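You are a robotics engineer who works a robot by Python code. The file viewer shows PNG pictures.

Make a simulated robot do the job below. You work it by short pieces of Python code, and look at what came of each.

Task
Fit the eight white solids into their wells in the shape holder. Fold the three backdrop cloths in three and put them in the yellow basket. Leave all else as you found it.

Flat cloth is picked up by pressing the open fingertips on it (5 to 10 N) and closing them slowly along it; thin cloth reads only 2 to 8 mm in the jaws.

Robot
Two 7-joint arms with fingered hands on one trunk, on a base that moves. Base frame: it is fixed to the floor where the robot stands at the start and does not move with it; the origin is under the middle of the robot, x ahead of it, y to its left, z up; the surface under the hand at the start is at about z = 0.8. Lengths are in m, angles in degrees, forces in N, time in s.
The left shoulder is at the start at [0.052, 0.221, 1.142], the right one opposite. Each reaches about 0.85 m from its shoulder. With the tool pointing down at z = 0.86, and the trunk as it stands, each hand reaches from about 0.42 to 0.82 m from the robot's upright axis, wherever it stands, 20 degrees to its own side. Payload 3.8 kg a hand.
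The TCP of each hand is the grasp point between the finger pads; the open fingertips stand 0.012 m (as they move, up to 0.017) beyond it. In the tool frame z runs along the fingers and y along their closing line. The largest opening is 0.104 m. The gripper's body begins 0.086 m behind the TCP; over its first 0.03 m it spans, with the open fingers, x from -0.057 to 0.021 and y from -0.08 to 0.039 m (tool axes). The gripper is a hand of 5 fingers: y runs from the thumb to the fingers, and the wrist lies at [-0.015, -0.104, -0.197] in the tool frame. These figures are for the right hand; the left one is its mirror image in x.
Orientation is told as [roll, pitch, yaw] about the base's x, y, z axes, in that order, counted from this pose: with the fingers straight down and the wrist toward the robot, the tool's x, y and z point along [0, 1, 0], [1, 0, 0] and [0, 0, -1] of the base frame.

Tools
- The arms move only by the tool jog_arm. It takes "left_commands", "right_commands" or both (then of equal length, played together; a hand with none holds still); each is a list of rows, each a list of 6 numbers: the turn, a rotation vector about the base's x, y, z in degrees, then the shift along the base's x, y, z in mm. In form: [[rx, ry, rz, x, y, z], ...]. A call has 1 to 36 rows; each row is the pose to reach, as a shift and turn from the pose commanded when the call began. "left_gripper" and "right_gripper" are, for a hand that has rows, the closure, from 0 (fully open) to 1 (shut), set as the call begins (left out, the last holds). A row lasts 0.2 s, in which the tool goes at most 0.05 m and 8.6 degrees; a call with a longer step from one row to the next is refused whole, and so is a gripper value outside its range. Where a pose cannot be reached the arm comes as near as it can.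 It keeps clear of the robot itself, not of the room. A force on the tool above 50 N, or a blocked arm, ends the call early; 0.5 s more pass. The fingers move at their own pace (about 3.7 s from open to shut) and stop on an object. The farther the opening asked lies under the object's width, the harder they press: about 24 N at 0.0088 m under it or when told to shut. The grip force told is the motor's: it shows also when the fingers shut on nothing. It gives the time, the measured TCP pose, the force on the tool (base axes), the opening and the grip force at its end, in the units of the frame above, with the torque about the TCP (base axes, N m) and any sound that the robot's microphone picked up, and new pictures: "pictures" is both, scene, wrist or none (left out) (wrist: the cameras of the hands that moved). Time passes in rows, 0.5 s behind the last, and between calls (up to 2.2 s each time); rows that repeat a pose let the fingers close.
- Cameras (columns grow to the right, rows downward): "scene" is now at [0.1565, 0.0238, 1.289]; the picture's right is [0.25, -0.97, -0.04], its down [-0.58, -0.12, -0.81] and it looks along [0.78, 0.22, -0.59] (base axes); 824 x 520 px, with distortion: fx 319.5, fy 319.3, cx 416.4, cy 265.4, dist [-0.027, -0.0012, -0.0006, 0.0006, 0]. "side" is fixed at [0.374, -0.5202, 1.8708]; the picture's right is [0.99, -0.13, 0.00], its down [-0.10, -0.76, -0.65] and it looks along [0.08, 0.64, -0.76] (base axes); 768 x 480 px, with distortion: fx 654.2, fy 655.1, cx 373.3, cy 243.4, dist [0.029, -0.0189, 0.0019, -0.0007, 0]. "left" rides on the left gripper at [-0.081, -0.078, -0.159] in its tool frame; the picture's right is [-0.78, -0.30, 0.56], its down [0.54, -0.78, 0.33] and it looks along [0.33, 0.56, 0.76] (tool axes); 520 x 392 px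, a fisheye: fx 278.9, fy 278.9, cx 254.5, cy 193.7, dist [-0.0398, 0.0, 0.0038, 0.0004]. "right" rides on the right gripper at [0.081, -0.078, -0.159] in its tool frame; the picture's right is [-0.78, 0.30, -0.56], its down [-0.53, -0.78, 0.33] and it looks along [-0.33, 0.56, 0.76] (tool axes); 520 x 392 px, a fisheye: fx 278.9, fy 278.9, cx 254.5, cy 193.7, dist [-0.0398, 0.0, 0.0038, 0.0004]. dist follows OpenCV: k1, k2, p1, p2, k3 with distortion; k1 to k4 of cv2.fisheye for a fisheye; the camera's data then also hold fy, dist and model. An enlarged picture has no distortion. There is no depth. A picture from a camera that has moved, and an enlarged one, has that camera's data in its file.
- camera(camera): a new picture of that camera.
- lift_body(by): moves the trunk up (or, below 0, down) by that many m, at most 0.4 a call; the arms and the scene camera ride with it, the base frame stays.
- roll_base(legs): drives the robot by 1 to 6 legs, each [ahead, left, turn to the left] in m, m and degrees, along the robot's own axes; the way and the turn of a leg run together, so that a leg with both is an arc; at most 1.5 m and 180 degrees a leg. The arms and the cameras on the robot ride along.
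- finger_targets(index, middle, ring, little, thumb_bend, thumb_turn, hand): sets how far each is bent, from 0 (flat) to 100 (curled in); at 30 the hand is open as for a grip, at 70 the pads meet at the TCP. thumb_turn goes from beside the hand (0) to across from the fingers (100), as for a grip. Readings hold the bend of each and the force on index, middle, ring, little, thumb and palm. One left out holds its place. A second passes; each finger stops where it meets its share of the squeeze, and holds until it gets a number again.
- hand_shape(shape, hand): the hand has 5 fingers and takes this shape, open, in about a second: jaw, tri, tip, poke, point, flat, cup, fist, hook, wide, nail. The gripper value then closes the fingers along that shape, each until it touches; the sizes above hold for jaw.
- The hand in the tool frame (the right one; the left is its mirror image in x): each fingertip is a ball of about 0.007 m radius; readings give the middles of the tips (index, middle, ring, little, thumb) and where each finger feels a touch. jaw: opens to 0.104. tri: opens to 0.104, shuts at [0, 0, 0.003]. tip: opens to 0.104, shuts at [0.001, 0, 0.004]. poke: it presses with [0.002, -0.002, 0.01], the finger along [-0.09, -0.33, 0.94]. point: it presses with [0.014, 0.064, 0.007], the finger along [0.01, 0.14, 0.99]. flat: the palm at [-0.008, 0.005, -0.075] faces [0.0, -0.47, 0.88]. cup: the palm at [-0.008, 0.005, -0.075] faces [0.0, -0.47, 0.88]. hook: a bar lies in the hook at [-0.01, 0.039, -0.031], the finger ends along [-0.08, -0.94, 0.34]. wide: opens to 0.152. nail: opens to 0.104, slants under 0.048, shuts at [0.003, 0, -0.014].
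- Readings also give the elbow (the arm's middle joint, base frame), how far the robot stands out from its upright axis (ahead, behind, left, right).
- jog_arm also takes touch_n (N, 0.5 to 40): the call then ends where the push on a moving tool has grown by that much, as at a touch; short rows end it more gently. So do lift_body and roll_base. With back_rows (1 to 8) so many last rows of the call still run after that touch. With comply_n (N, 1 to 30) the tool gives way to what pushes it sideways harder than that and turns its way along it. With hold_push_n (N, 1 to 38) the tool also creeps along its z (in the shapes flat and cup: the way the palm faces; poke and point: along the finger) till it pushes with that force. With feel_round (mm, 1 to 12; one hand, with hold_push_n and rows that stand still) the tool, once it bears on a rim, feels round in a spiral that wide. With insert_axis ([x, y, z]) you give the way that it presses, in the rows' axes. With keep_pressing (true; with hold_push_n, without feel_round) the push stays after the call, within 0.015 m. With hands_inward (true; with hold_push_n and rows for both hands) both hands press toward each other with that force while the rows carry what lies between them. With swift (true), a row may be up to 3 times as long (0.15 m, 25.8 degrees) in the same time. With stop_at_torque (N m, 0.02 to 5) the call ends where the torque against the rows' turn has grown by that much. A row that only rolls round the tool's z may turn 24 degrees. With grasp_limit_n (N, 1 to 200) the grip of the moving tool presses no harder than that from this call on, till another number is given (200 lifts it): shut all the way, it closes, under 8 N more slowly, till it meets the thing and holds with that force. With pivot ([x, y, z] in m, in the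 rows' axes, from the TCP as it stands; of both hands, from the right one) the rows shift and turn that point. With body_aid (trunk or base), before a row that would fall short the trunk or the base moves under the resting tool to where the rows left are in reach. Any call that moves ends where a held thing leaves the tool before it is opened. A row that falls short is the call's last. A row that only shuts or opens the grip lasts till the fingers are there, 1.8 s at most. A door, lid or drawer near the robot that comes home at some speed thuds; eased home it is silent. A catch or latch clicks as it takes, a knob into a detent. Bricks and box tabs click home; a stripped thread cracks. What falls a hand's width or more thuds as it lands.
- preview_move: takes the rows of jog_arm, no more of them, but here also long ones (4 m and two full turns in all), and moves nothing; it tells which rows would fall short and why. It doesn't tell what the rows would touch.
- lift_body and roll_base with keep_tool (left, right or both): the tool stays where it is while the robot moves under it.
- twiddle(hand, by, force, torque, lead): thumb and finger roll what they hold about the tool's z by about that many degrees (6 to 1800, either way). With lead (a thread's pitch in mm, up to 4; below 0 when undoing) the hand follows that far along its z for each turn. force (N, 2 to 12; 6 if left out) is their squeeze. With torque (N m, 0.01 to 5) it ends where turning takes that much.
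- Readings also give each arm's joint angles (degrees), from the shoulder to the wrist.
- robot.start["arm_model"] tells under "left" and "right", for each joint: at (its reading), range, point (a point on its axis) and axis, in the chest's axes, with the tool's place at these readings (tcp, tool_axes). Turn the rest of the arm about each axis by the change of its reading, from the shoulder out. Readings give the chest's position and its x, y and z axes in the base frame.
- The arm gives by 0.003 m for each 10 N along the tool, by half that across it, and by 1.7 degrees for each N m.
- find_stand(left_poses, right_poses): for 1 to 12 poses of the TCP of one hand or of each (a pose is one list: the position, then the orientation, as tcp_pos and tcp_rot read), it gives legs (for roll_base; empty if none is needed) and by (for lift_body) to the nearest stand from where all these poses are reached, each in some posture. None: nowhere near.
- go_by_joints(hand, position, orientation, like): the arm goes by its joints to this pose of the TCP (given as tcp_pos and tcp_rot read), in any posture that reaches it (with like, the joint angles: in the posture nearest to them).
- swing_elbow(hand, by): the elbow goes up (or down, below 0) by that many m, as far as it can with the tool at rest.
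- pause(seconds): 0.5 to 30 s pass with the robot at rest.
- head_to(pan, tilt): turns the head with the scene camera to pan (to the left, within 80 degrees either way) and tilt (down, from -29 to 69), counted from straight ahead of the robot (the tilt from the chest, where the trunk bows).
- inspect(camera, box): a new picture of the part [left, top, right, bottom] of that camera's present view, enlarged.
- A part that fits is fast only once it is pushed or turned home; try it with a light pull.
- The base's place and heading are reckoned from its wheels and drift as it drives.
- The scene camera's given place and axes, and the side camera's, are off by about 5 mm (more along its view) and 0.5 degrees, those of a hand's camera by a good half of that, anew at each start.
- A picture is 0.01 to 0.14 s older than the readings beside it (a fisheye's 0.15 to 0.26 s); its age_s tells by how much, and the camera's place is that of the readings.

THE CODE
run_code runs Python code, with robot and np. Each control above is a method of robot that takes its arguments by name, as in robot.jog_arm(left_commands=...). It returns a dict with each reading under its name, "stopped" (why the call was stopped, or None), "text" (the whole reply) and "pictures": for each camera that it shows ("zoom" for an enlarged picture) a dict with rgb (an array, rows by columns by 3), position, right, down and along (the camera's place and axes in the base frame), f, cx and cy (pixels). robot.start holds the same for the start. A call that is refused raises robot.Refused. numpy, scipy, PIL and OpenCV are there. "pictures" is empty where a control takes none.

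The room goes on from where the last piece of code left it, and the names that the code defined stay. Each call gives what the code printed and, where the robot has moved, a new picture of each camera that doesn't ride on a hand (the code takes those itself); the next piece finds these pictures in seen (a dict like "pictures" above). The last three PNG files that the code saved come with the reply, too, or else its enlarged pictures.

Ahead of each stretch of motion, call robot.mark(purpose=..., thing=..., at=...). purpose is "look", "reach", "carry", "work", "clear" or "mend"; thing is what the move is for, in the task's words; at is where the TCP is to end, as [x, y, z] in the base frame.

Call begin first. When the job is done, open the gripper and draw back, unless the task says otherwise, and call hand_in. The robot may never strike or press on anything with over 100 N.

Request:
begin()

```text
The code runs in /workdir/runs/start0.
time: 0.0
left_tcp_pos: [0.3216, 0.4131, 0.9529]
left_tcp_rot: [-0.2, -0.3, -0.1]
left_ft_force: [0.0, 0.0, 0.0]
left_wrist_torque: [0.0, 0.0, 0.0]
left_opening: 0.1037
left_grasp_force: 0.1
left_shape: jaw
left_bend: [30.0, 30.0, 30.0, 30.0, 30.0, 97.0]
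left_finger forces: [0.1, 0.0, 0.1, 0.0, 0.1, 0.1]
left_fingertips: [[-0.006, 0.0583, 0.0032], [0.011, 0.059, 0.0037], [0.028, 0.0596, -0.0004], [0.0429, 0.057, -0.0198], [0.0, -0.0589, 0.002]]
left_joint angles: [-17.6, 35.4, 56.3, 141.0, 63.5, -96.3, 1.4]
left_elbow: [-0.0311, 0.41, 0.9341]
right_tcp_pos: [0.5802, 0.0382, 1.0632]
right_tcp_rot: [-0.2, -0.1, -0.1]
right_ft_force: [0.0, 0.0, 0.0]
right_wrist_torque: [0.0, 0.0, 0.0]
right_opening: 0.1037
right_grasp_force: 0.0
right_shape: jaw
right_bend: [30.0, 30.0, 30.0, 30.0, 30.0, 97.0]
right_finger forces: [0.0, 0.0, 0.0, 0.0, 0.1, 0.0]
right_fingertips: [[0.0056, 0.0578, 0.003], [-0.0115, 0.0595, 0.0044], [-0.0283, 0.059, 0.0], [-0.043, 0.0572, -0.0193], [0.001, -0.0589, 0.0016]]
right_joint angles: [94.0, 10.8, -64.6, 83.4, 47.3, -97.8, 60.1]
right_elbow: [0.344, -0.25, 1.1319]
trunk travel left (down, up): [-0.22, 0.236]
robot x, y, heading: [0.0035, -0.0038, -0.4]
stands out: [0.66, 0.32, 0.48, 0.32]
chest position: [0.0127, 0.0002, 1.1477]
chest axes: [[0.9892, 0.0, -0.1467], [0.0, 1.0, -0.0001], [0.1467, 0.0001, 0.9892]]
head pan, tilt: [14.5, 27.9]
at 0 s; pictures: scene, side
```

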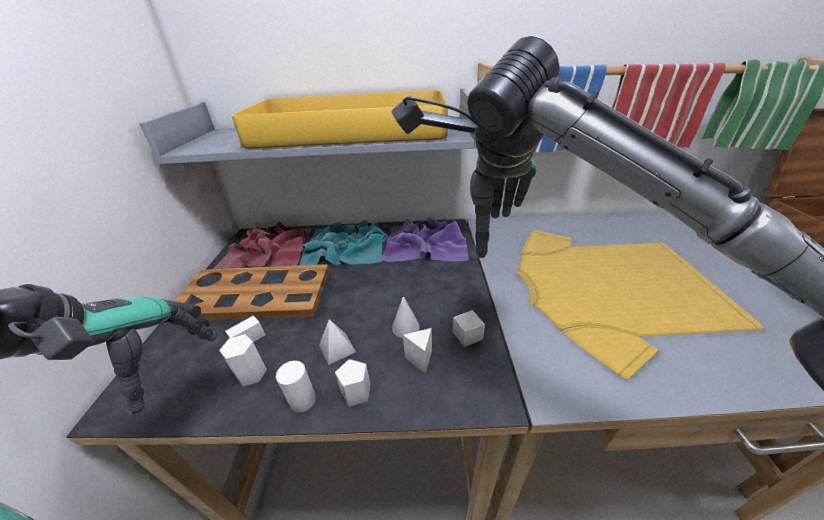

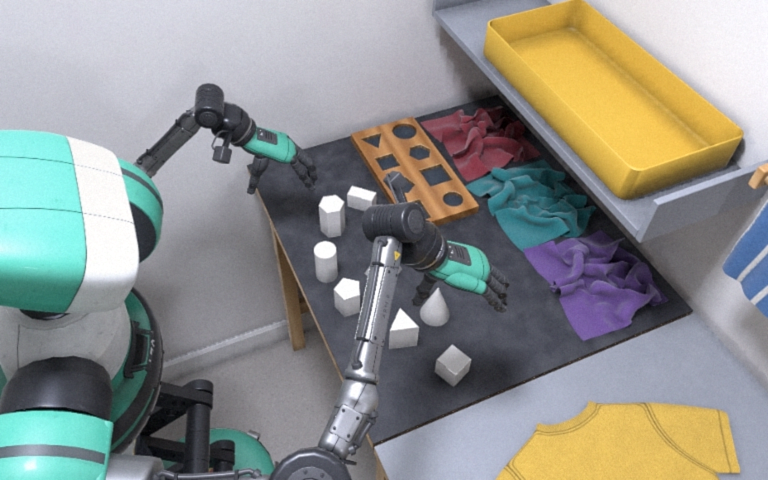

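```python
import cv2, os
from PIL import Image
print(robot.start.keys())
print(robot.start['arm_model'])
print({k:{kk:vv for kk,vv in v.items() if kk!='rgb'} for k,v in robot.start['pictures'].items()})
def save(p,name): Image.fromarray(p['rgb']).save(name)
z1=robot.inspect(camera='scene',box=[170,250,350,340])
z2=robot.inspect(camera='scene',box=[200,280,500,425])
z3=robot.inspect(camera='scene',box=[200,190,490,290])
for i,z in enumerate([z1,z2,z3]):
    p=z['pictures']['zoom']; print(p['rgb'].shape,{k:v for k,v in p.items() if k!='rgb'}); save(p,f'z{i}.png')
print(z1['text'])
```

```text
dict_keys(['stopped', 'text', 'time', 'left_tcp_pos', 'left_tcp_rot', 'left_ft_force', 'left_wrist_torque', 'left_opening', 'left_grasp_force', 'left_shape', 'left_bend', 'left_finger forces', 'left_fingertips', 'left_joint angles', 'left_elbow', 'right_tcp_pos', 'right_tcp_rot', 'right_ft_force', 'right_wrist_torque', 'right_opening', 'right_grasp_force', 'right_shape', 'right_bend', 'right_finger forces', 'right_fingertips', 'right_joint angles', 'right_elbow', 'trunk travel left (down, up)', 'robot x, y, heading', 'stands out', 'chest position', 'chest axes', 'head pan, tilt', 'pictures', 'arm_model'])
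{'left': {'at': [-17.62, 35.43, 56.32, 141.02, 63.48, -96.26, 1.43], 'range': [[-66.0, 170.0], [-23.0, 147.0], [-147.0, 147.0], [2.0, 144.0], [-164.0, 164.0], [-115.0, 115.0], [-172.0, 172.0]], 'point': [[0.0397, 0.152, 0.0002], [0.0397, 0.221, 0.0003], [0.0181, 0.2718, -0.0678], [-0.0123, 0.4103, -0.2179], [0.0633, 0.4342, -0.143], [0.2006, 0.4288, 0.0326], [0.24, 0.4286, -0.0058]], 'axis': [[0.0, -1.0, -0.0001], [0.9532, 0.0, -0.3025], [0.2465, -0.5797, 0.7766], [0.6959, -0.4519, -0.5582], [-0.6159, 0.0242, -0.7875], [-0.0197, -0.9997, -0.0153], [-0.7158, 0.0035, 0.6983]], 'slides': [False, False, False, False, False, False, False], 'tcp': [0.3337, 0.413, -0.1465], 'tool_axes': [[0.0023, 1.0, -0.0026], [0.9885, -0.0019, 0.1514], [0.1514, -0.0029, -0.9885]]}, 'right': {'at': [94.01, 10.79, -64.57, 83.35, 47.3, -97.81, 60.1], 'range': [[-66.0, 170.0], [-23.0, 147.0], [-147.0, 147.0], [2.0, 144.0], [-164.0, 164.0], [-115.0, 115.0], [-172.0, 172.0]], 'point': [[0.0397, -0.1522, 0.0002], [0.0397, -0.2212, 0.0002], [0.1256, -0.2376, 0.0062], [0.33, -0.2497, 0.0333], [0.3846, -0.168, 0.0806], [0.4406, 0.0237, 0.1799], [0.4799, 0.0235, 0.1414]], 'axis': [[0.0, -1.0, -0.0001], [0.0701, 0.0001, -0.9975], [0.9799, -0.1872, 0.0688], [-0.1435, -0.422, 0.8952], [0.251, 0.8594, 0.4454], [0.6062, -0.4983, 0.6199], [0.7135, -0.0035, -0.7006]], 'slides': [False, False, False, False, False, False, False], 'tcp': [0.5732, 0.0379, 0.0003], 'tool_axes': [[0.0023, 1.0, -0.0026], [0.9889, -0.0019, 0.1482], [0.1482, -0.0029, -0.9889]]}}
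{'scene': {'position': array([0.1565, 0.0238, 1.289 ]), 'right': array([ 0.247 , -0.9683, -0.0365]), 'down': array([-0.5773, -0.1168, -0.8081]), 'along': array([ 0.7783,  0.2207, -0.5879]), 'f': 319.5, 'cx': 416.4, 'cy': 265.4, 'fy': 319.3, 'dist': array([-0.027 , -0.0012, -0.0006,  0.0006,  0.    ]), 'model': 'radial', 'age_s': 0.024}, 'right': {'position': array([0.5016, 0.1194, 1.2217]), 'right': array([ 0.2947, -0.7748,  0.5593]), 'down': array([-0.7771, -0.5349, -0.3316]), 'along': array([ 0.5561, -0.337 , -0.7597]), 'f': 278.9, 'cx': 254.5, 'cy': 193.7, 'fy': 278.9, 'dist': array([-0.0398,  0.    ,  0.0038,  0.0004]), 'model': 'fisheye', 'age_s': 0.162}, 'left': {'position': array([0.2412, 0.3327, 1.1127]), 'right': array([-0.2951, -0.7772, -0.5558]), 'down': array([-0.7747,  0.535 , -0.3368]), 'along': array([ 0.5592,  0.3312, -0.7601]), 'f': 278.9, 'cx': 254.5, 'cy': 193.7, 'fy': 278.9, 'dist': array([-0.0398,  0.    ,  0.0038,  0.0004]), 'model': 'fisheye', 'age_s': 0.253}, 'side': {'position': array([ 0.374 , -0.5202,  1.8708]), 'right': array([ 0.9917, -0.1286,  0.    ]), 'down': array([-0.0982, -0.757 , -0.646 ]), 'along': array([ 0.0831,  0.6406, -0.7633]), 'f': 654.2, 'cx': 373.3, 'cy': 243.4, 'fy': 655.1, 'dist': array([ 0.029 , -0.0189,  0.0019, -0.0007,  0.    ]), 'model': 'radial', 'age_s': 0.107}}
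(517, 824, 3) {'position': array([0.1565, 0.0238, 1.289 ]), 'right': array([ 0.247 , -0.9683, -0.0365]), 'down': array([-0.5773, -0.1168, -0.8081]), 'along': array([ 0.7783,  0.2207, -0.5879]), 'f': 1422.6, 'cx': 1120.0, 'cy': 123.4, 'age_s': 0.024}
(517, 824, 3) {'position': array([0.1565, 0.0238, 1.289 ]), 'right': array([ 0.247 , -0.9683, -0.0365]), 'down': array([-0.5773, -0.1168, -0.8081]), 'along': array([ 0.7783,  0.2207, -0.5879]), 'f': 861.0, 'cx': 596.7, 'cy': 18.7, 'age_s': 0.024}
(517, 824, 3) {'position': array([0.1565, 0.0238, 1.289 ]), 'right': array([ 0.247 , -0.9683, -0.0365]), 'down': array([-0.5773, -0.1168, -0.8081]), 'along': array([ 0.7783,  0.2207, -0.5879]), 'f': 896.6, 'cx': 616.9, 'cy': 330.8, 'age_s': 0.024}
4.45 times; it has an f, cx and cy of its own
at 0 s; pictures: z0.png, z1.png, z2.png
```

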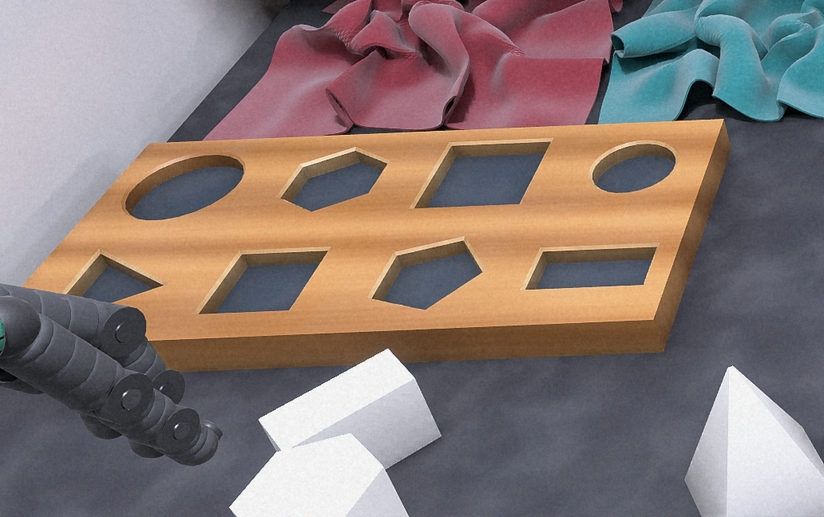

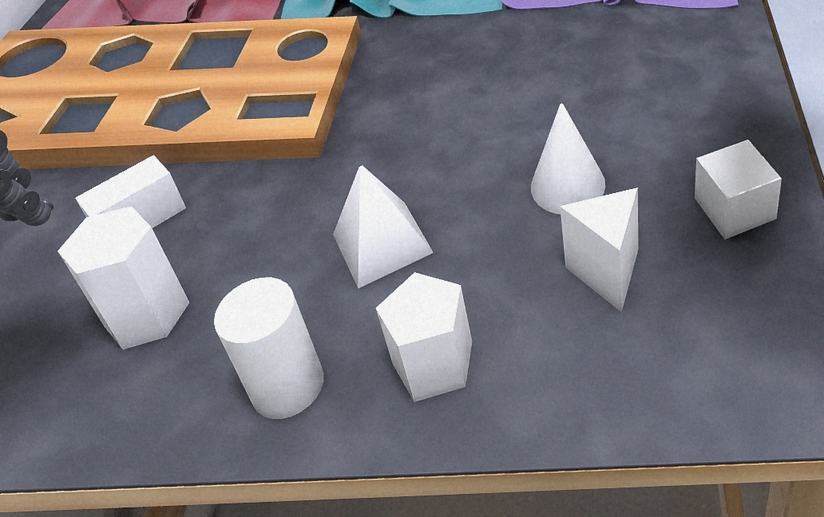

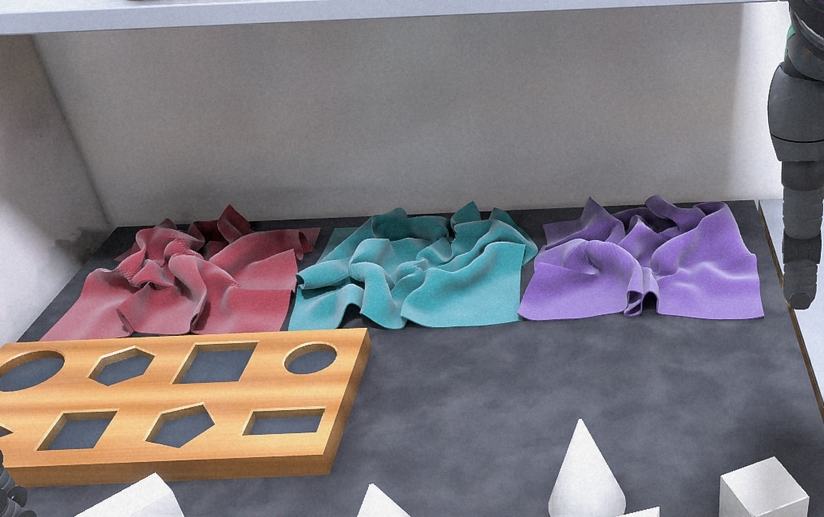

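```python
S0=robot.start['pictures']
zs=[robot.inspect(camera='side',box=b) for b in ([340,110,500,230],[300,170,480,400],[410,80,700,350])]
for i,z in enumerate(zs):
    p=z['pictures']['zoom']; print(p['rgb'].shape,{k:v for k,v in p.items() if k in('f','cx','cy')}); save(p,f's{i}.png')
```

```text
(480, 768, 3) {'f': 2620.0, 'cx': 196.9, 'cy': 533.4}
(480, 768, 3) {'f': 1369.9, 'cx': 348.9, 'cy': 153.4}
(480, 768, 3) {'f': 1165.8, 'cx': 61.8, 'cy': 290.5}
at 0 s; pictures: s0.png, s1.png, s2.png
```

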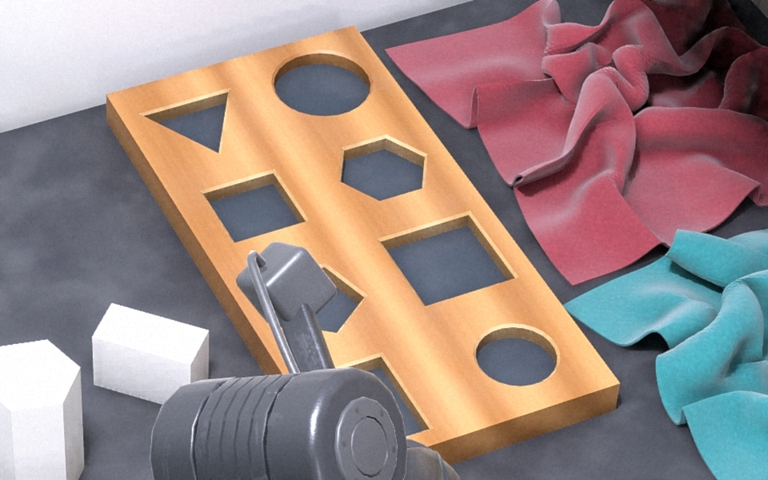

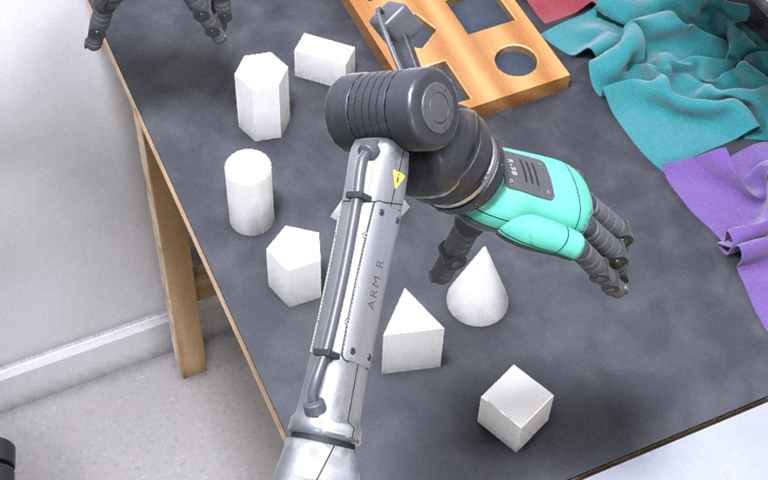

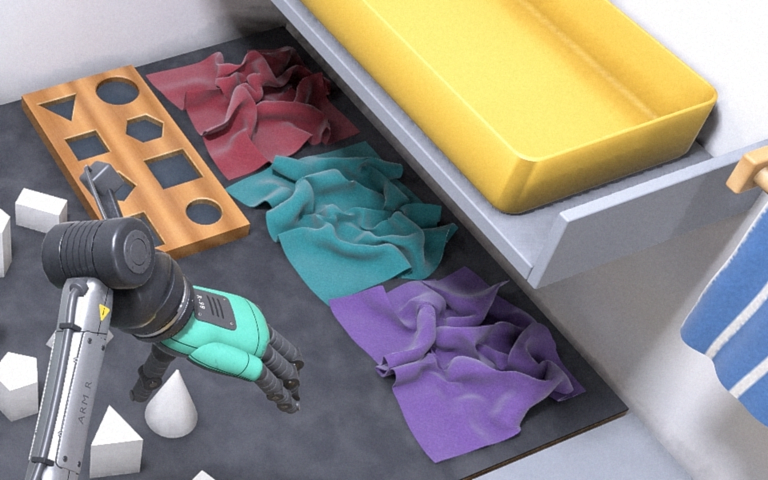

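```python
cl=robot.camera(camera='left')['pictures']['left']; cr=robot.camera(camera='right')['pictures']['right']
for n,p in (('l',cl),('r',cr)):
    Image.fromarray(p['rgb']).resize((1040,784),Image.LANCZOS).save(n+'.png')
```

```text
at 0 s; pictures: l.png, r.png
```

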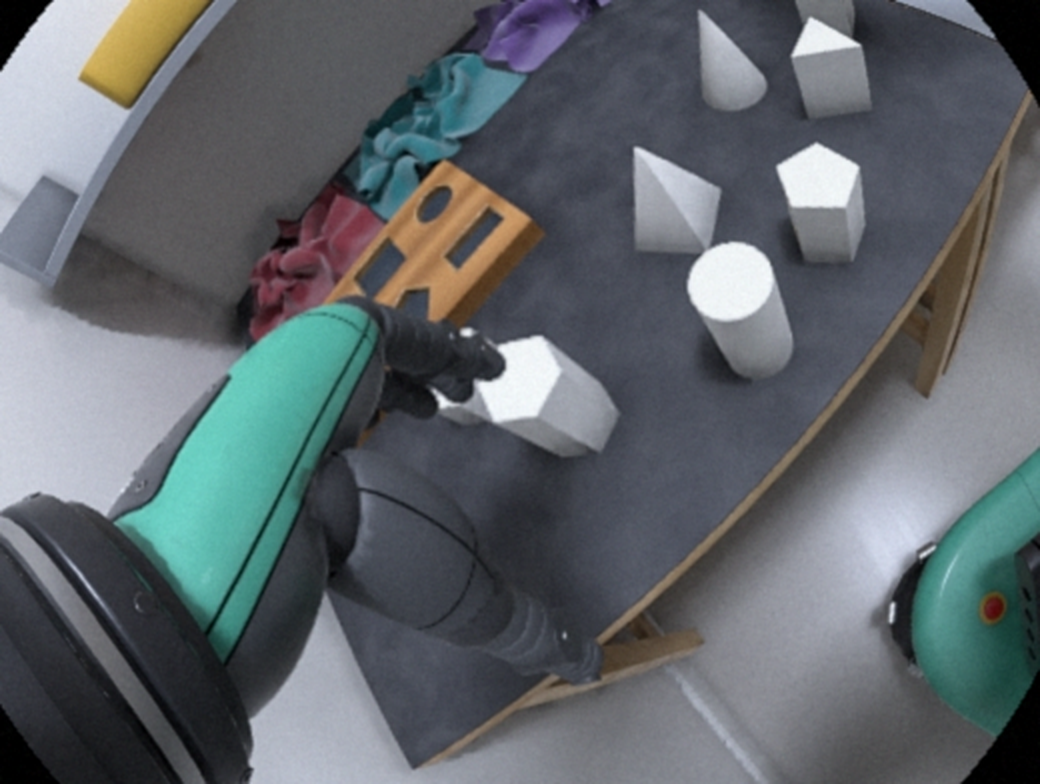

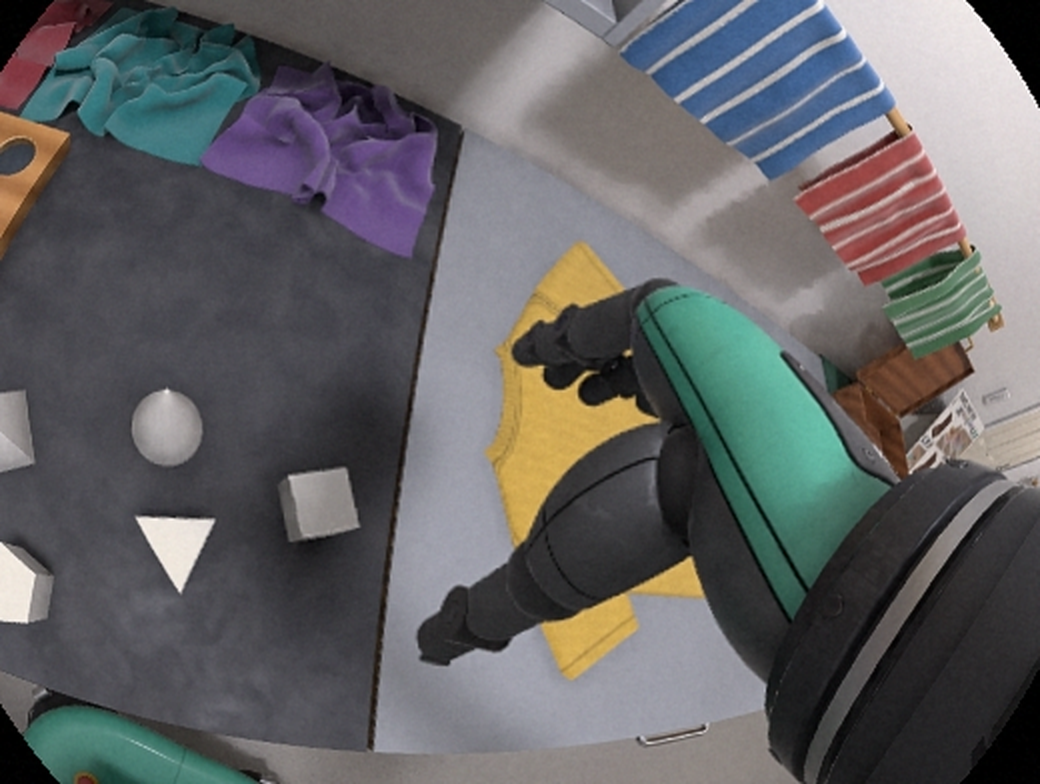

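```python
import pickle
from scipy.spatial.transform import Rotation as Rot
from scipy.optimize import least_squares
from PIL import ImageDraw
np.set_printoptions(precision=4,suppress=True,linewidth=160)
def camR(c):
    R=np.array([c['right'],c['down'],c['along']],float)
    u,s,vt=np.linalg.svd(R); return u@vt
def proj(c,P):
    P=np.atleast_2d(np.array(P,float)); q=(P-c['position'])@camR(c).T
    x=q[:,0]/q[:,2]; y=q[:,1]/q[:,2]
    m=c.get('model'); fy=c.get('fy',c['f'])
    if m=='radial':
        k1,k2,p1,p2,k3=c['dist']; r2=x*x+y*y; d=1+k1*r2+k2*r2**2+k3*r2**3
        x,y=x*d+2*p1*x*y+p2*(r2+2*x*x), y*d+p1*(r2+2*y*y)+2*p2*x*y
    elif m=='fisheye':
        k=c['dist']; r=np.hypot(q[:,0],q[:,1]); th=np.arctan2(r,q[:,2]); td=th*(1+k[0]*th**2+k[1]*th**4+k[2]*th**6+k[3]*th**8)
        x=q[:,0]/np.maximum(r,1e-9)*td; y=q[:,1]/np.maximum(r,1e-9)*td
    return np.stack([c['f']*x+c['cx'],fy*y+c['cy']],1)
def ray(c,uv):
    uv=np.atleast_2d(np.array(uv,float)); fy=c.get('fy',c['f'])
    x=(uv[:,0]-c['cx'])/c['f']; y=(uv[:,1]-c['cy'])/fy; m=c.get('model')
    if m=='radial':
        k1,k2,p1,p2,k3=c['dist']; x0,y0=x.copy(),y.copy()
        for _ in range(30):
            r2=x*x+y*y; d=1+k1*r2+k2*r2**2+k3*r2**3
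            x,y=(x0-2*p1*x*y-p2*(r2+2*x*x))/d,(y0-p1*(r2+2*y*y)-2*p2*x*y)/d
        q=np.stack([x,y,np.ones_like(x)],1)
    elif m=='fisheye':
        k=c['dist']; td=np.hypot(x,y); th=td.copy()
        for _ in range(30): th=td/(1+k[0]*th**2+k[1]*th**4+k[2]*th**6+k[3]*th**8)
        q=np.stack([x/np.maximum(td,1e-9)*np.sin(th),y/np.maximum(td,1e-9)*np.sin(th),np.cos(th)],1)
    else: q=np.stack([x,y,np.ones_like(x)],1)
    d=q@camR(c); return d/np.linalg.norm(d,axis=1,keepdims=True)
def onz(c,uv,z):
    d=ray(c,uv); t=(z-c['position'][2])/d[:,2]; return c['position']+d*t[:,None]
def tri(obs):
    A=np.zeros((3,3)); b=np.zeros(3); L=[]
    for c,uv in obs:
        d=ray(c,uv)[0]; M=np.eye(3)-np.outer(d,d); A+=M; b+=M@c['position']; L.append((M,c['position']))
    p=np.linalg.solve(A,b); return p,[round(1000*np.linalg.norm(M@(p-o)),1) for M,o in L]
def zoom(cam,box):
    return robot.inspect(camera=cam,box=[int(round(b)) for b in box])['pictures']['zoom']
Z={'sc_h':z1['pictures']['zoom'],'sc_s':z2['pictures']['zoom'],'sc_c':z3['pictures']['zoom'],'sd_h':zs[0]['pictures']['zoom'],'sd_s':zs[1]['pictures']['zoom'],'sd_c':zs[2]['pictures']['zoom']}
up=lambda p:[(p[0]+.5)/2-.5,(p[1]+.5)/2-.5]
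print('cone tip',tri([(Z['sc_s'],[562,103]),(Z['sd_s'],[484,246]),(cl,up([700,10])),(cr,up([167,388]))]))
print('pyr tip',tri([(Z['sc_s'],[361,165]),(cl,up([635,147]))]))
print('holder top corner far right',tri([(Z['sc_h'],[724,119]),(Z['sd_h'],[619,384]),(cl,up([444,160])),(cr,up([69,132]))]))
print('holder top far left',tri([(Z['sc_h'],[148,144]),(Z['sd_h'],[355,26])]))
print('holder bottom far right',tri([(Z['sc_h'],[730,149]),(Z['sd_h'],[617,408])]))
print('tri top',tri([(Z['sc_s'],[561,206]),(Z['sd_s'],[405,288]),(cr,up([136,517]))]))
print('tri top',tri([(Z['sc_s'],[638,188]),(Z['sd_s'],[444,328]),(cr,up([215,518]))]))
print('tri top',tri([(Z['sc_s'],[620,250]),(Z['sd_s'],[382,334]),(cr,up([180,594]))]))
print('tri bot',tri([(Z['sc_s'],[621,311]),(Z['sd_s'],[382,373])]))
print('cube bot',tri([(Z['sc_s'],[727,239]),(Z['sd_s'],[478,419])]))
print('table corner fr',tri([(S0['scene'],[529,426]),(S0['side'],[375,444])]))
print('table corner back r',tri([(Z['sc_c'],[756,200]),(Z['sd_c'],[627,409]),(cr,up([463,131]))]))
print('table corner front l',tri([(S0['scene'],[67,436]),(cl,up([415,768]))]))
```

```text
cone tip (array([0.5923, 0.18  , 0.887 ]), [np.float64(6.4), np.float64(6.6), np.float64(0.6), np.float64(8.4)])
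pyr tip (array([0.514 , 0.2952, 0.8745]), [np.float64(2.0), np.float64(2.0)])
holder top corner far right (array([0.7385, 0.4325, 0.8242]), [np.float64(9.3), np.float64(7.0), np.float64(3.5), np.float64(8.5)])
holder top far left (array([0.638 , 0.7368, 0.8323]), [np.float64(7.5), np.float64(7.5)])
holder bottom far right (array([0.7305, 0.4246, 0.8076]), [np.float64(5.8), np.float64(5.8)])
tri top (array([0.5187, 0.1604, 0.8619]), [np.float64(4.6), np.float64(6.6), np.float64(6.5)])
tri top (array([0.546 , 0.1149, 0.8615]), [np.float64(4.9), np.float64(6.6), np.float64(7.1)])
tri top (array([0.4914, 0.1144, 0.8628]), [np.float64(4.3), np.float64(6.8), np.float64(6.5)])
tri bot (array([0.485 , 0.1103, 0.8095]), [np.float64(1.4), np.float64(1.4)])
cube bot (array([0.5604, 0.0527, 0.8086]), [np.float64(3.1), np.float64(3.1)])
table corner fr (array([ 0.4352, -0.0642,  0.7989]), [np.float64(1.5), np.float64(1.5)])
table corner back r (array([1.0841, 0.1189, 0.807 ]), [np.float64(8.7), np.float64(3.7), np.float64(6.0)])
table corner front l (array([0.2336, 0.6307, 0.8154]), [np.float64(4.8), np.float64(4.8)])
at 0 s; pictures: none, as the robot has not moved
```

```python
import time,subprocess
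print(subprocess.run('date -u; nproc',shell=True,capture_output=True,text=True).stdout)
V=[] # views: (camname, pic)
for b in ([170,245,330,345],[210,310,330,415],[305,310,395,410],[380,285,500,380]):
    V.append(('scene',zoom('scene',b)))
for b in ([340,110,500,230],[300,180,400,260],[300,235,400,325],[380,280,490,390]):
    V.append(('side',zoom('side',b)))
for b in ([160,70,290,180],[300,60,440,200],[210,150,330,240],[335,0,445,70]):
    V.append(('left',zoom('left',b)))
for b in ([50,180,190,310],[0,180,90,320],[0,40,90,130]):
    V.append(('right',zoom('right',b)))
def montage(ims,name,cols=2,w=None):
    ims=[Image.fromarray(i) if isinstance(i,np.ndarray) else i for i in ims]
    W=max(i.width for i in ims);H=max(i.height for i in ims); rows=(len(ims)+cols-1)//cols
    M=Image.new('RGB',(W*cols,H*rows))
    for k,i in enumerate(ims): M.paste(i,((k%cols)*W,(k//cols)*H))
    if w: M=M.resize((w,int(M.height*w/M.width)),Image.LANCZOS)
    M.save(name)
for n,p in V: print(n,p['rgb'].shape,p['f'],p['cx'],p['cy'],p['along'])
montage([p['rgb'] for n,p in V[:4]],'a.png');montage([p['rgb'] for n,p in V[4:8]],'b.png');montage([p['rgb'] for n,p in V[8:]],'c.png',3)
```

```text
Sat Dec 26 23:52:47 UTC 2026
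1

scene (517, 824, 3) 1595.0 1256.1 106.8 [ 0.7783  0.2207 -0.5879]
scene (517, 824, 3) 1530.2 1124.1 -214.6 [ 0.7783  0.2207 -0.5879]
scene (517, 824, 3) 1628.0 753.5 -227.8 [ 0.7783  0.2207 -0.5879]
scene (517, 824, 3) 1727.7 283.5 -106.3 [ 0.7783  0.2207 -0.5879]
side (480, 768, 3) 2620.0 196.9 533.4 [ 0.0831  0.6406 -0.7633]
side (480, 768, 3) 3929.9 523.7 380.2 [ 0.0831  0.6406 -0.7633]
side (480, 768, 3) 3496.5 508.3 44.9 [ 0.0831  0.6406 -0.7633]
side (480, 768, 3) 2866.8 113.7 -159.9 [ 0.0831  0.6406 -0.7633]
left (520, 520, 3) 993.2 382.1 534.4 [ 0.5592  0.3312 -0.7601]
left (520, 520, 3) 698.2 -115.2 479.0 [ 0.5592  0.3312 -0.7601]
left (520, 520, 3) 1170.2 190.3 254.1 [ 0.5592  0.3312 -0.7601]
left (520, 520, 3) 654.5 -211.7 794.3 [ 0.5592  0.3312 -0.7601]
right (520, 520, 3) 658.5 675.3 88.2 [ 0.5561 -0.337  -0.7597]
right (520, 520, 3) 568.4 907.5 55.7 [ 0.5561 -0.337  -0.7597]
right (520, 520, 3) 503.5 871.5 591.2 [ 0.5561 -0.337  -0.7597]
at 0 s; pictures: a.png, b.png, c.png
```

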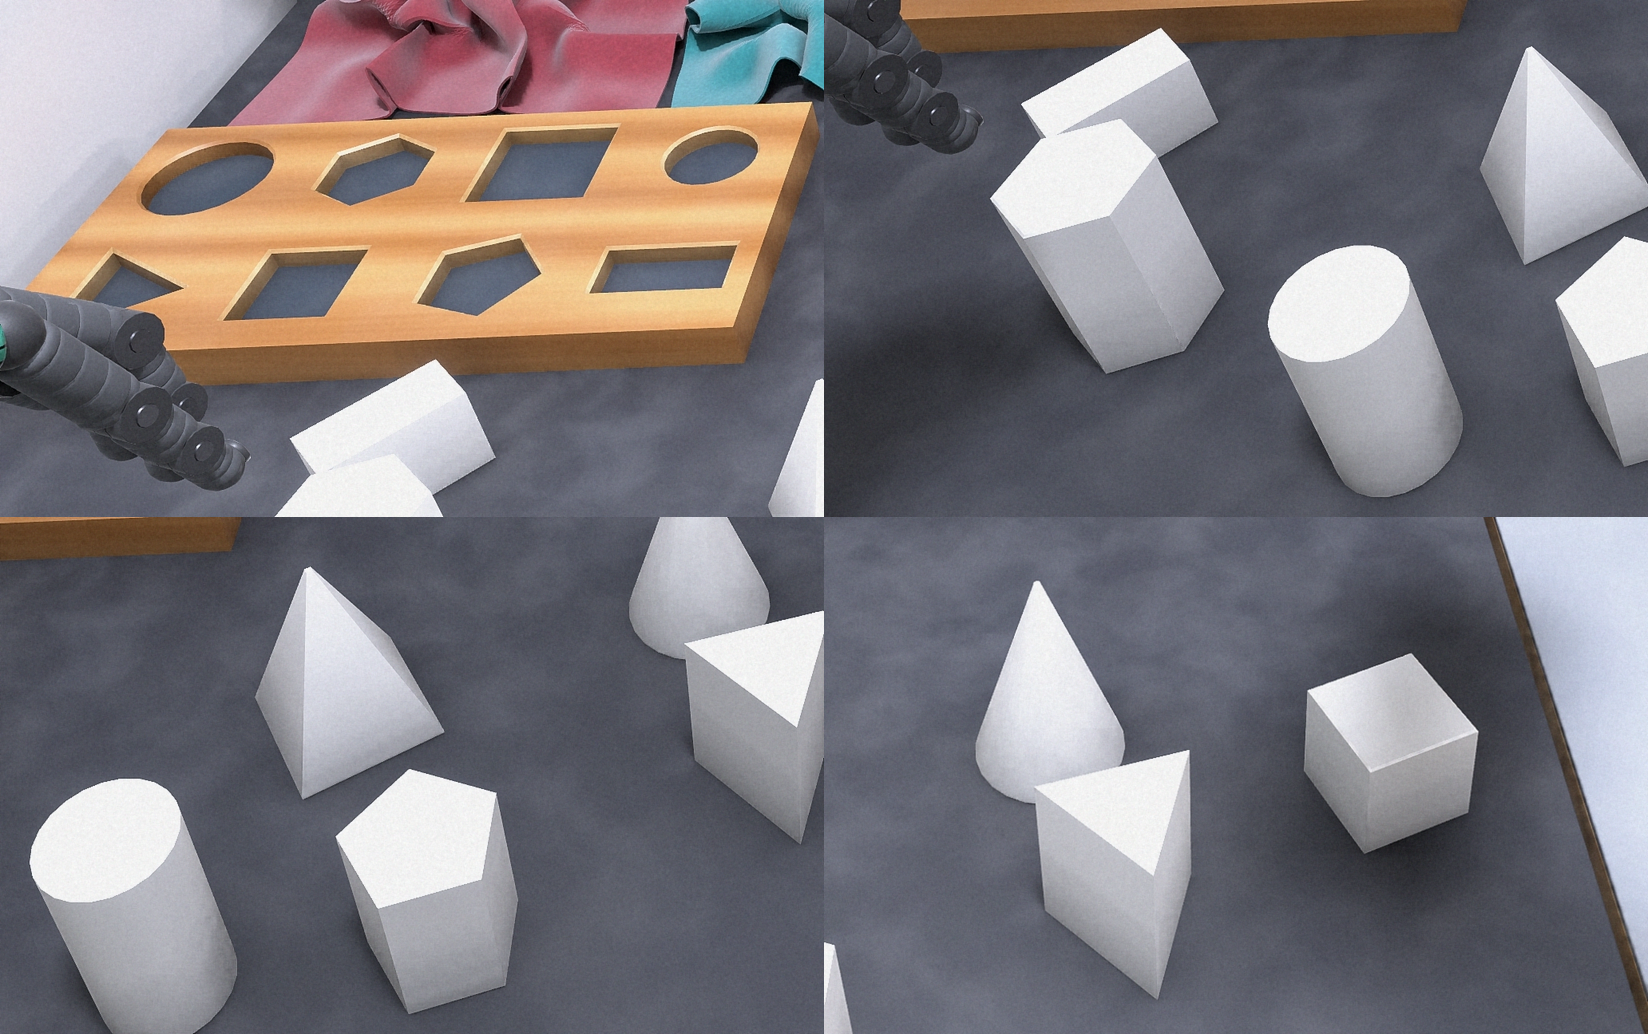

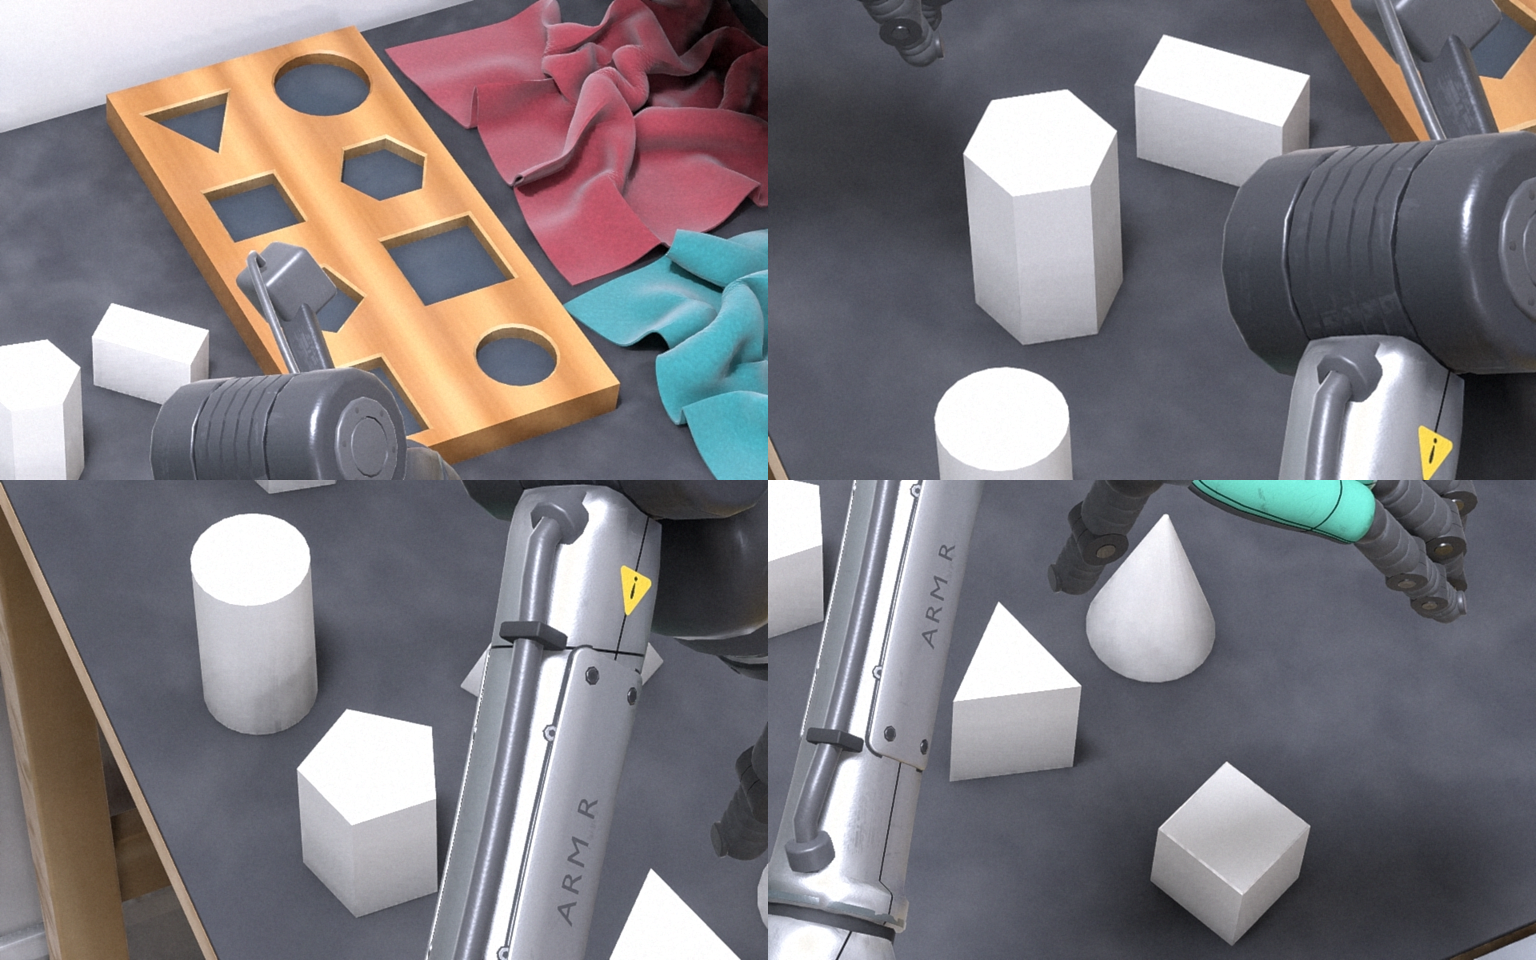

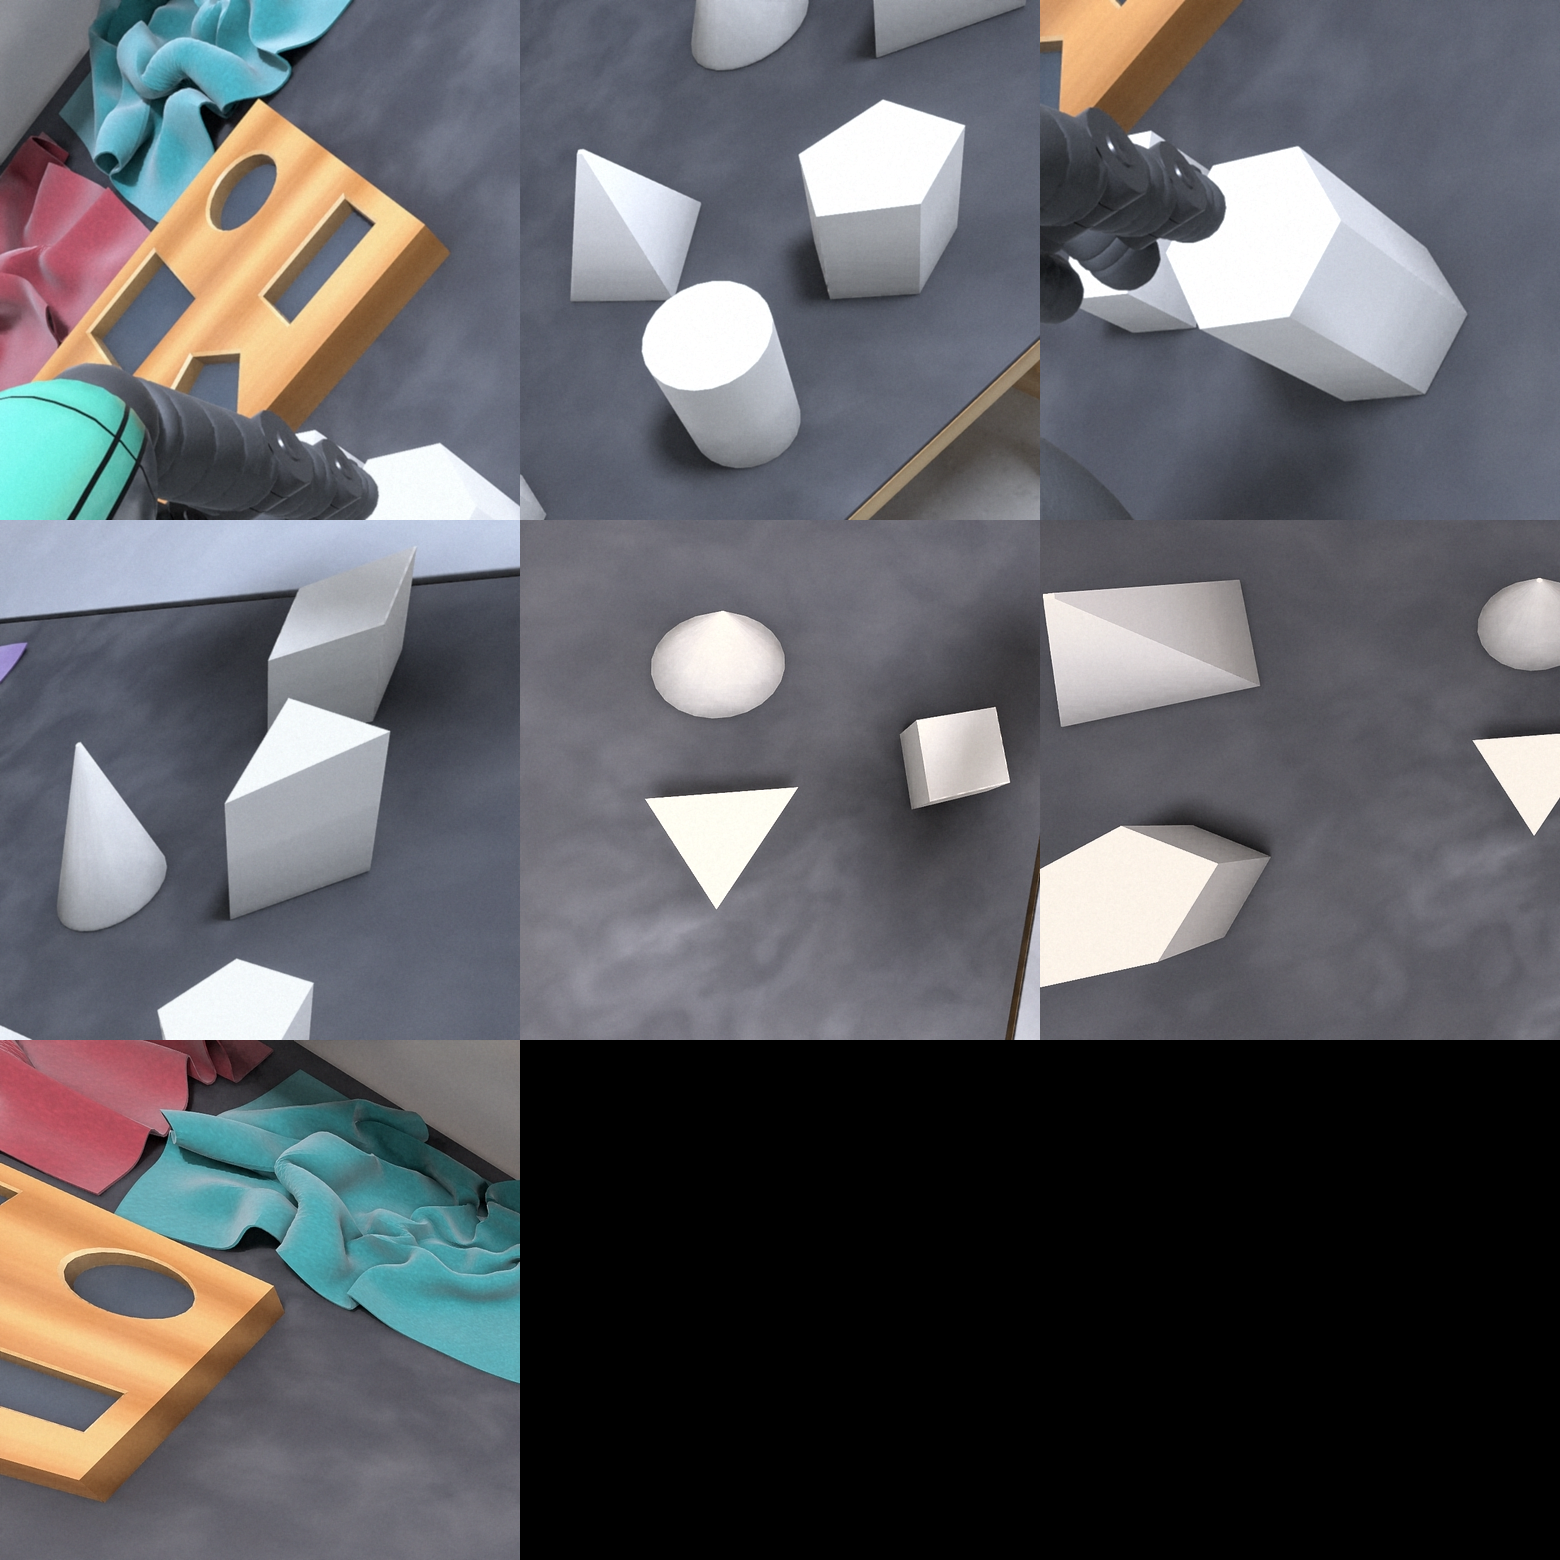

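```python
off={0:(0,0),1:(824,0),2:(0,517),3:(824,517),4:(0,0),5:(768,0),6:(0,480),7:(768,480),8:(0,0),9:(520,0),10:(1040,0),11:(0,520),12:(520,520),13:(1040,520),14:(0,1040)}
PT={ # name:(zgroup,{view:(u,v)})
'hFR':('H',{0:(812,102),4:(619,384),8:(259,99),14:(273,1286)}),
'hNR':('H',{0:(733,327),8:(421,222),14:(79,1479)}),
'hNRb':('T',{0:(744,362),8:(449,251),14:(104,1501)}),
'hFL':('H',{0:(166,129),4:(355,26)}),
'hFRb':('T',{4:(617,408),14:(285,1309)}),
'sqFL':('H',{0:(504,128),4:(470,212)}),'sqFR':('H',{0:(620,124),4:(519,278),8:(159,251)}),
'sqNR':('H',{0:(585,197),4:(425,306),8:(196,297)}),'sqNL':('H',{0:(463,202),4:(379,240)}),
'trF':('H',{0:(113,250),4:(230,89)}),'trR':('H',{0:(183,288),4:(220,153)}),
'tA':('tri',{3:(1035,788),7:(999,602),11:(225,803),12:(645,799)}),
'tB':('tri',{3:(1190,750),7:(1081,686),11:(288,698),12:(798,787)}),
'tC':('tri',{3:(1153,875),7:(953,702),11:(390,731),12:(717,909)}),
'tCb':('T',{3:(1158,998),7:(950,781),11:(370,871)}),'tAb':('T',{3:(1045,909),11:(230,919)}),'tBb':('T',{7:(1074,766),3:(1191,875)}),
'cone':('cone',{3:(1037,582),7:(1166,514),11:(79,743),12:(723,611)}),
'pyr':('pyr',{2:(308,568),9:(581,150),13:(1048,596)}),
'pN':('T',{2:(303,798),9:(675,301),13:(1061,726),6:(460,686)}),'pL':('T',{2:(255,695),9:(571,301)}),
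'pR':('T',{2:(444,732),9:(701,203),13:(1260,686)}),'pF':('T',{2:(391,638),13:(1240,580),6:(663,660)}),
'cL':('cube',{3:(1308,691),7:(1227,762),12:(917,719)}),'cF':('cube',{3:(1411,653),7:(1310,826),12:(996,707)}),
'cR':('cube',{3:(1478,731),7:(1243,894),12:(1010,782)}),'cN':('cube',{3:(1372,772),7:(1159,828),12:(930,801)}),
'pe1':('pent',{2:(336,836),6:(348,709),9:(817,216)}),'pe2':('pent',{2:(408,769),6:(432,727),9:(799,155),13:(1122,826)}),
'pe3':('pent',{2:(496,793),6:(436,798),9:(883,99),13:(1218,863)}),'pe4':('pent',{2:(482,879),6:(352,825),9:(965,126),13:(1158,962)}),'pe5':('pent',{2:(379,908),6:(297,768),9:(920,204)}),
'hx1':('hex',{1:(991,200),5:(991,99),10:(1199,328)}),'hx2':('hex',{1:(1025,237),5:(964,153),10:(1292,317)}),'hx3':('hex',{1:(1109,215),5:(1014,196),10:(1340,218)}),
'hx4':('hex',{1:(1158,155),5:(1090,184),10:(1298,147)}),'hx5':('hex',{1:(1119,119),5:(1117,131)}),
'hx3b':('T',{1:(1184,351),5:(1023,344),10:(1467,314)}),'hx2b':('T',{1:(1106,373),5:(976,302),10:(1425,394)}),
'bx1':('box',{1:(1021,103),5:(1163,35)}),'bx2':('box',{1:(1161,28),5:(1310,75)}),'bx3':('box',{1:(1190,58),5:(1283,126)}),
}
def corr(c,d):
    c=dict(c); R=Rot.from_rotvec(d[3:6]).as_matrix(); M=camR(c)
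    c['position']=np.array(c['position'])+d[:3]; c['right'],c['down'],c['along']=R@M[0],R@M[1],R@M[2]; return c
cams=['scene','side','left','right']; groups=sorted({g for g,_ in PT.values()}); names=list(PT)
P0={n:tri([(V[k][1],np.subtract(uv,off[k])) for k,uv in o.items()])[0] for n,(g,o) in PT.items()}
x0=np.r_[np.zeros(24),[np.mean([P0[n][2] for n in names if PT[n][0]==g]) for g in groups],np.concatenate([P0[n][:2] for n in names])]
sig={'scene':(.005,.5),'side':(.005,.5),'left':(.0035,.35),'right':(.0035,.35)}
def res(x):
    r=[]; C=[corr(p,x[6*cams.index(n):6*cams.index(n)+6]) for n,p in V]
    for i,n in enumerate(names):
        g,o=PT[n]; P=np.r_[x[24+len(groups)+2*i:24+len(groups)+2*i+2],x[24+groups.index(g)]]
        for k,uv in o.items(): r+=list((proj(C[k],P)[0]-np.subtract(uv,off[k]))/1.0)
    for j,n in enumerate(cams): r+=list(x[6*j:6*j+3]/sig[n][0])+list(x[6*j+3:6*j+6]/np.radians(sig[n][1]))
    return np.array(r)
s=least_squares(res,x0,loss='soft_l1',x_scale=0.001)
r=res(s.x); print('rms',np.sqrt(np.mean(r[:-24]**2)),np.abs(r[:-24]).max())
D0={n:s.x[6*j:6*j+6] for j,n in enumerate(cams)}
for n in cams: print(n,D0[n][:3]*1000,np.degrees(D0[n][3:]))
ZG=dict(zip(groups,s.x[24:24+len(groups)])); print(ZG)
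P1={n:np.r_[s.x[24+len(groups)+2*i:24+len(groups)+2*i+2],ZG[PT[n][0]]] for i,n in enumerate(names)}
for n in names: print(n,P1[n])
```

```text
rms 0.7321433168334766 4.264948063222704
scene [-1.9372 -1.1067  7.8375] [ 0.0323 -0.2389  0.5273]
side [ 0.1591 -0.2642 -0.7061] [-0.0638 -0.3692 -0.1202]
left [ 4.7684  1.5337 -0.4414] [-0.0882  0.115  -0.1373]
right [-2.4632 -0.7635 -1.3815] [0.0422 0.2102 0.162 ]
{'H': np.float64(0.8224528831699933), 'T': np.float64(0.8015240017224453), 'box': np.float64(0.8403950175943066), 'cone': np.float64(0.8862163662389888), 'cube': np.float64(0.843627337011909), 'hex': np.float64(0.8795405488012145), 'pent': np.float64(0.8592853457305994), 'pyr': np.float64(0.8812245686716954), 'tri': np.float64(0.8644930303703942)}
hFR [0.742  0.435  0.8225]
hNR [0.5817 0.389  0.8225]
hNRb [0.5812 0.3886 0.8015]
hFL [0.6493 0.7587 0.8225]
hFRb [0.7438 0.4361 0.8015]
sqFL [0.6876 0.5818 0.8225]
sqFR [0.7036 0.5239 0.8225]
sqNR [0.6469 0.5076 0.8225]
sqNL [0.6306 0.5639 0.8225]
trF [0.5633 0.7065 0.8225]
trR [0.5484 0.6511 0.8225]
tA [0.5205 0.1606 0.8645]
tB [0.548  0.1145 0.8645]
tC [0.4943 0.1139 0.8645]
tCb [0.4945 0.114  0.8015]
tAb [0.5208 0.161  0.8015]
tBb [0.5478 0.1144 0.8015]
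cone [0.5952 0.181  0.8862]
pyr [0.51   0.2971 0.8812]
pN [0.4704 0.2964 0.8015]
pL [0.5102 0.3376 0.8015]
pR [0.511  0.2577 0.8015]
pF [0.5498 0.2983 0.8015]
cL [0.6051 0.0834 0.8436]
cF [0.6326 0.0492 0.8436]
cR [0.5986 0.0219 0.8436]
cN [0.571  0.0558 0.8436]
pe1 [0.4233 0.247  0.8593]
pe2 [0.4525 0.2352 0.8593]
pe3 [0.4504 0.2037 0.8593]
pe4 [0.4195 0.1959 0.8593]
pe5 [0.4028 0.2229 0.8593]
hx1 [0.4025 0.4503 0.8795]
hx2 [0.3907 0.4255 0.8795]
hx3 [0.4063 0.4036 0.8795]
hx4 [0.4328 0.4057 0.8795]
hx5 [0.4444 0.4303 0.8795]
hx3b [0.4058 0.4036 0.8015]
hx2b [0.3907 0.4258 0.8015]
bx1 [0.4693 0.5145 0.8404]
bx2 [0.5204 0.4868 0.8404]
bx3 [0.5074 0.4624 0.8404]
at 0 s; pictures: none, as the robot has not moved
```

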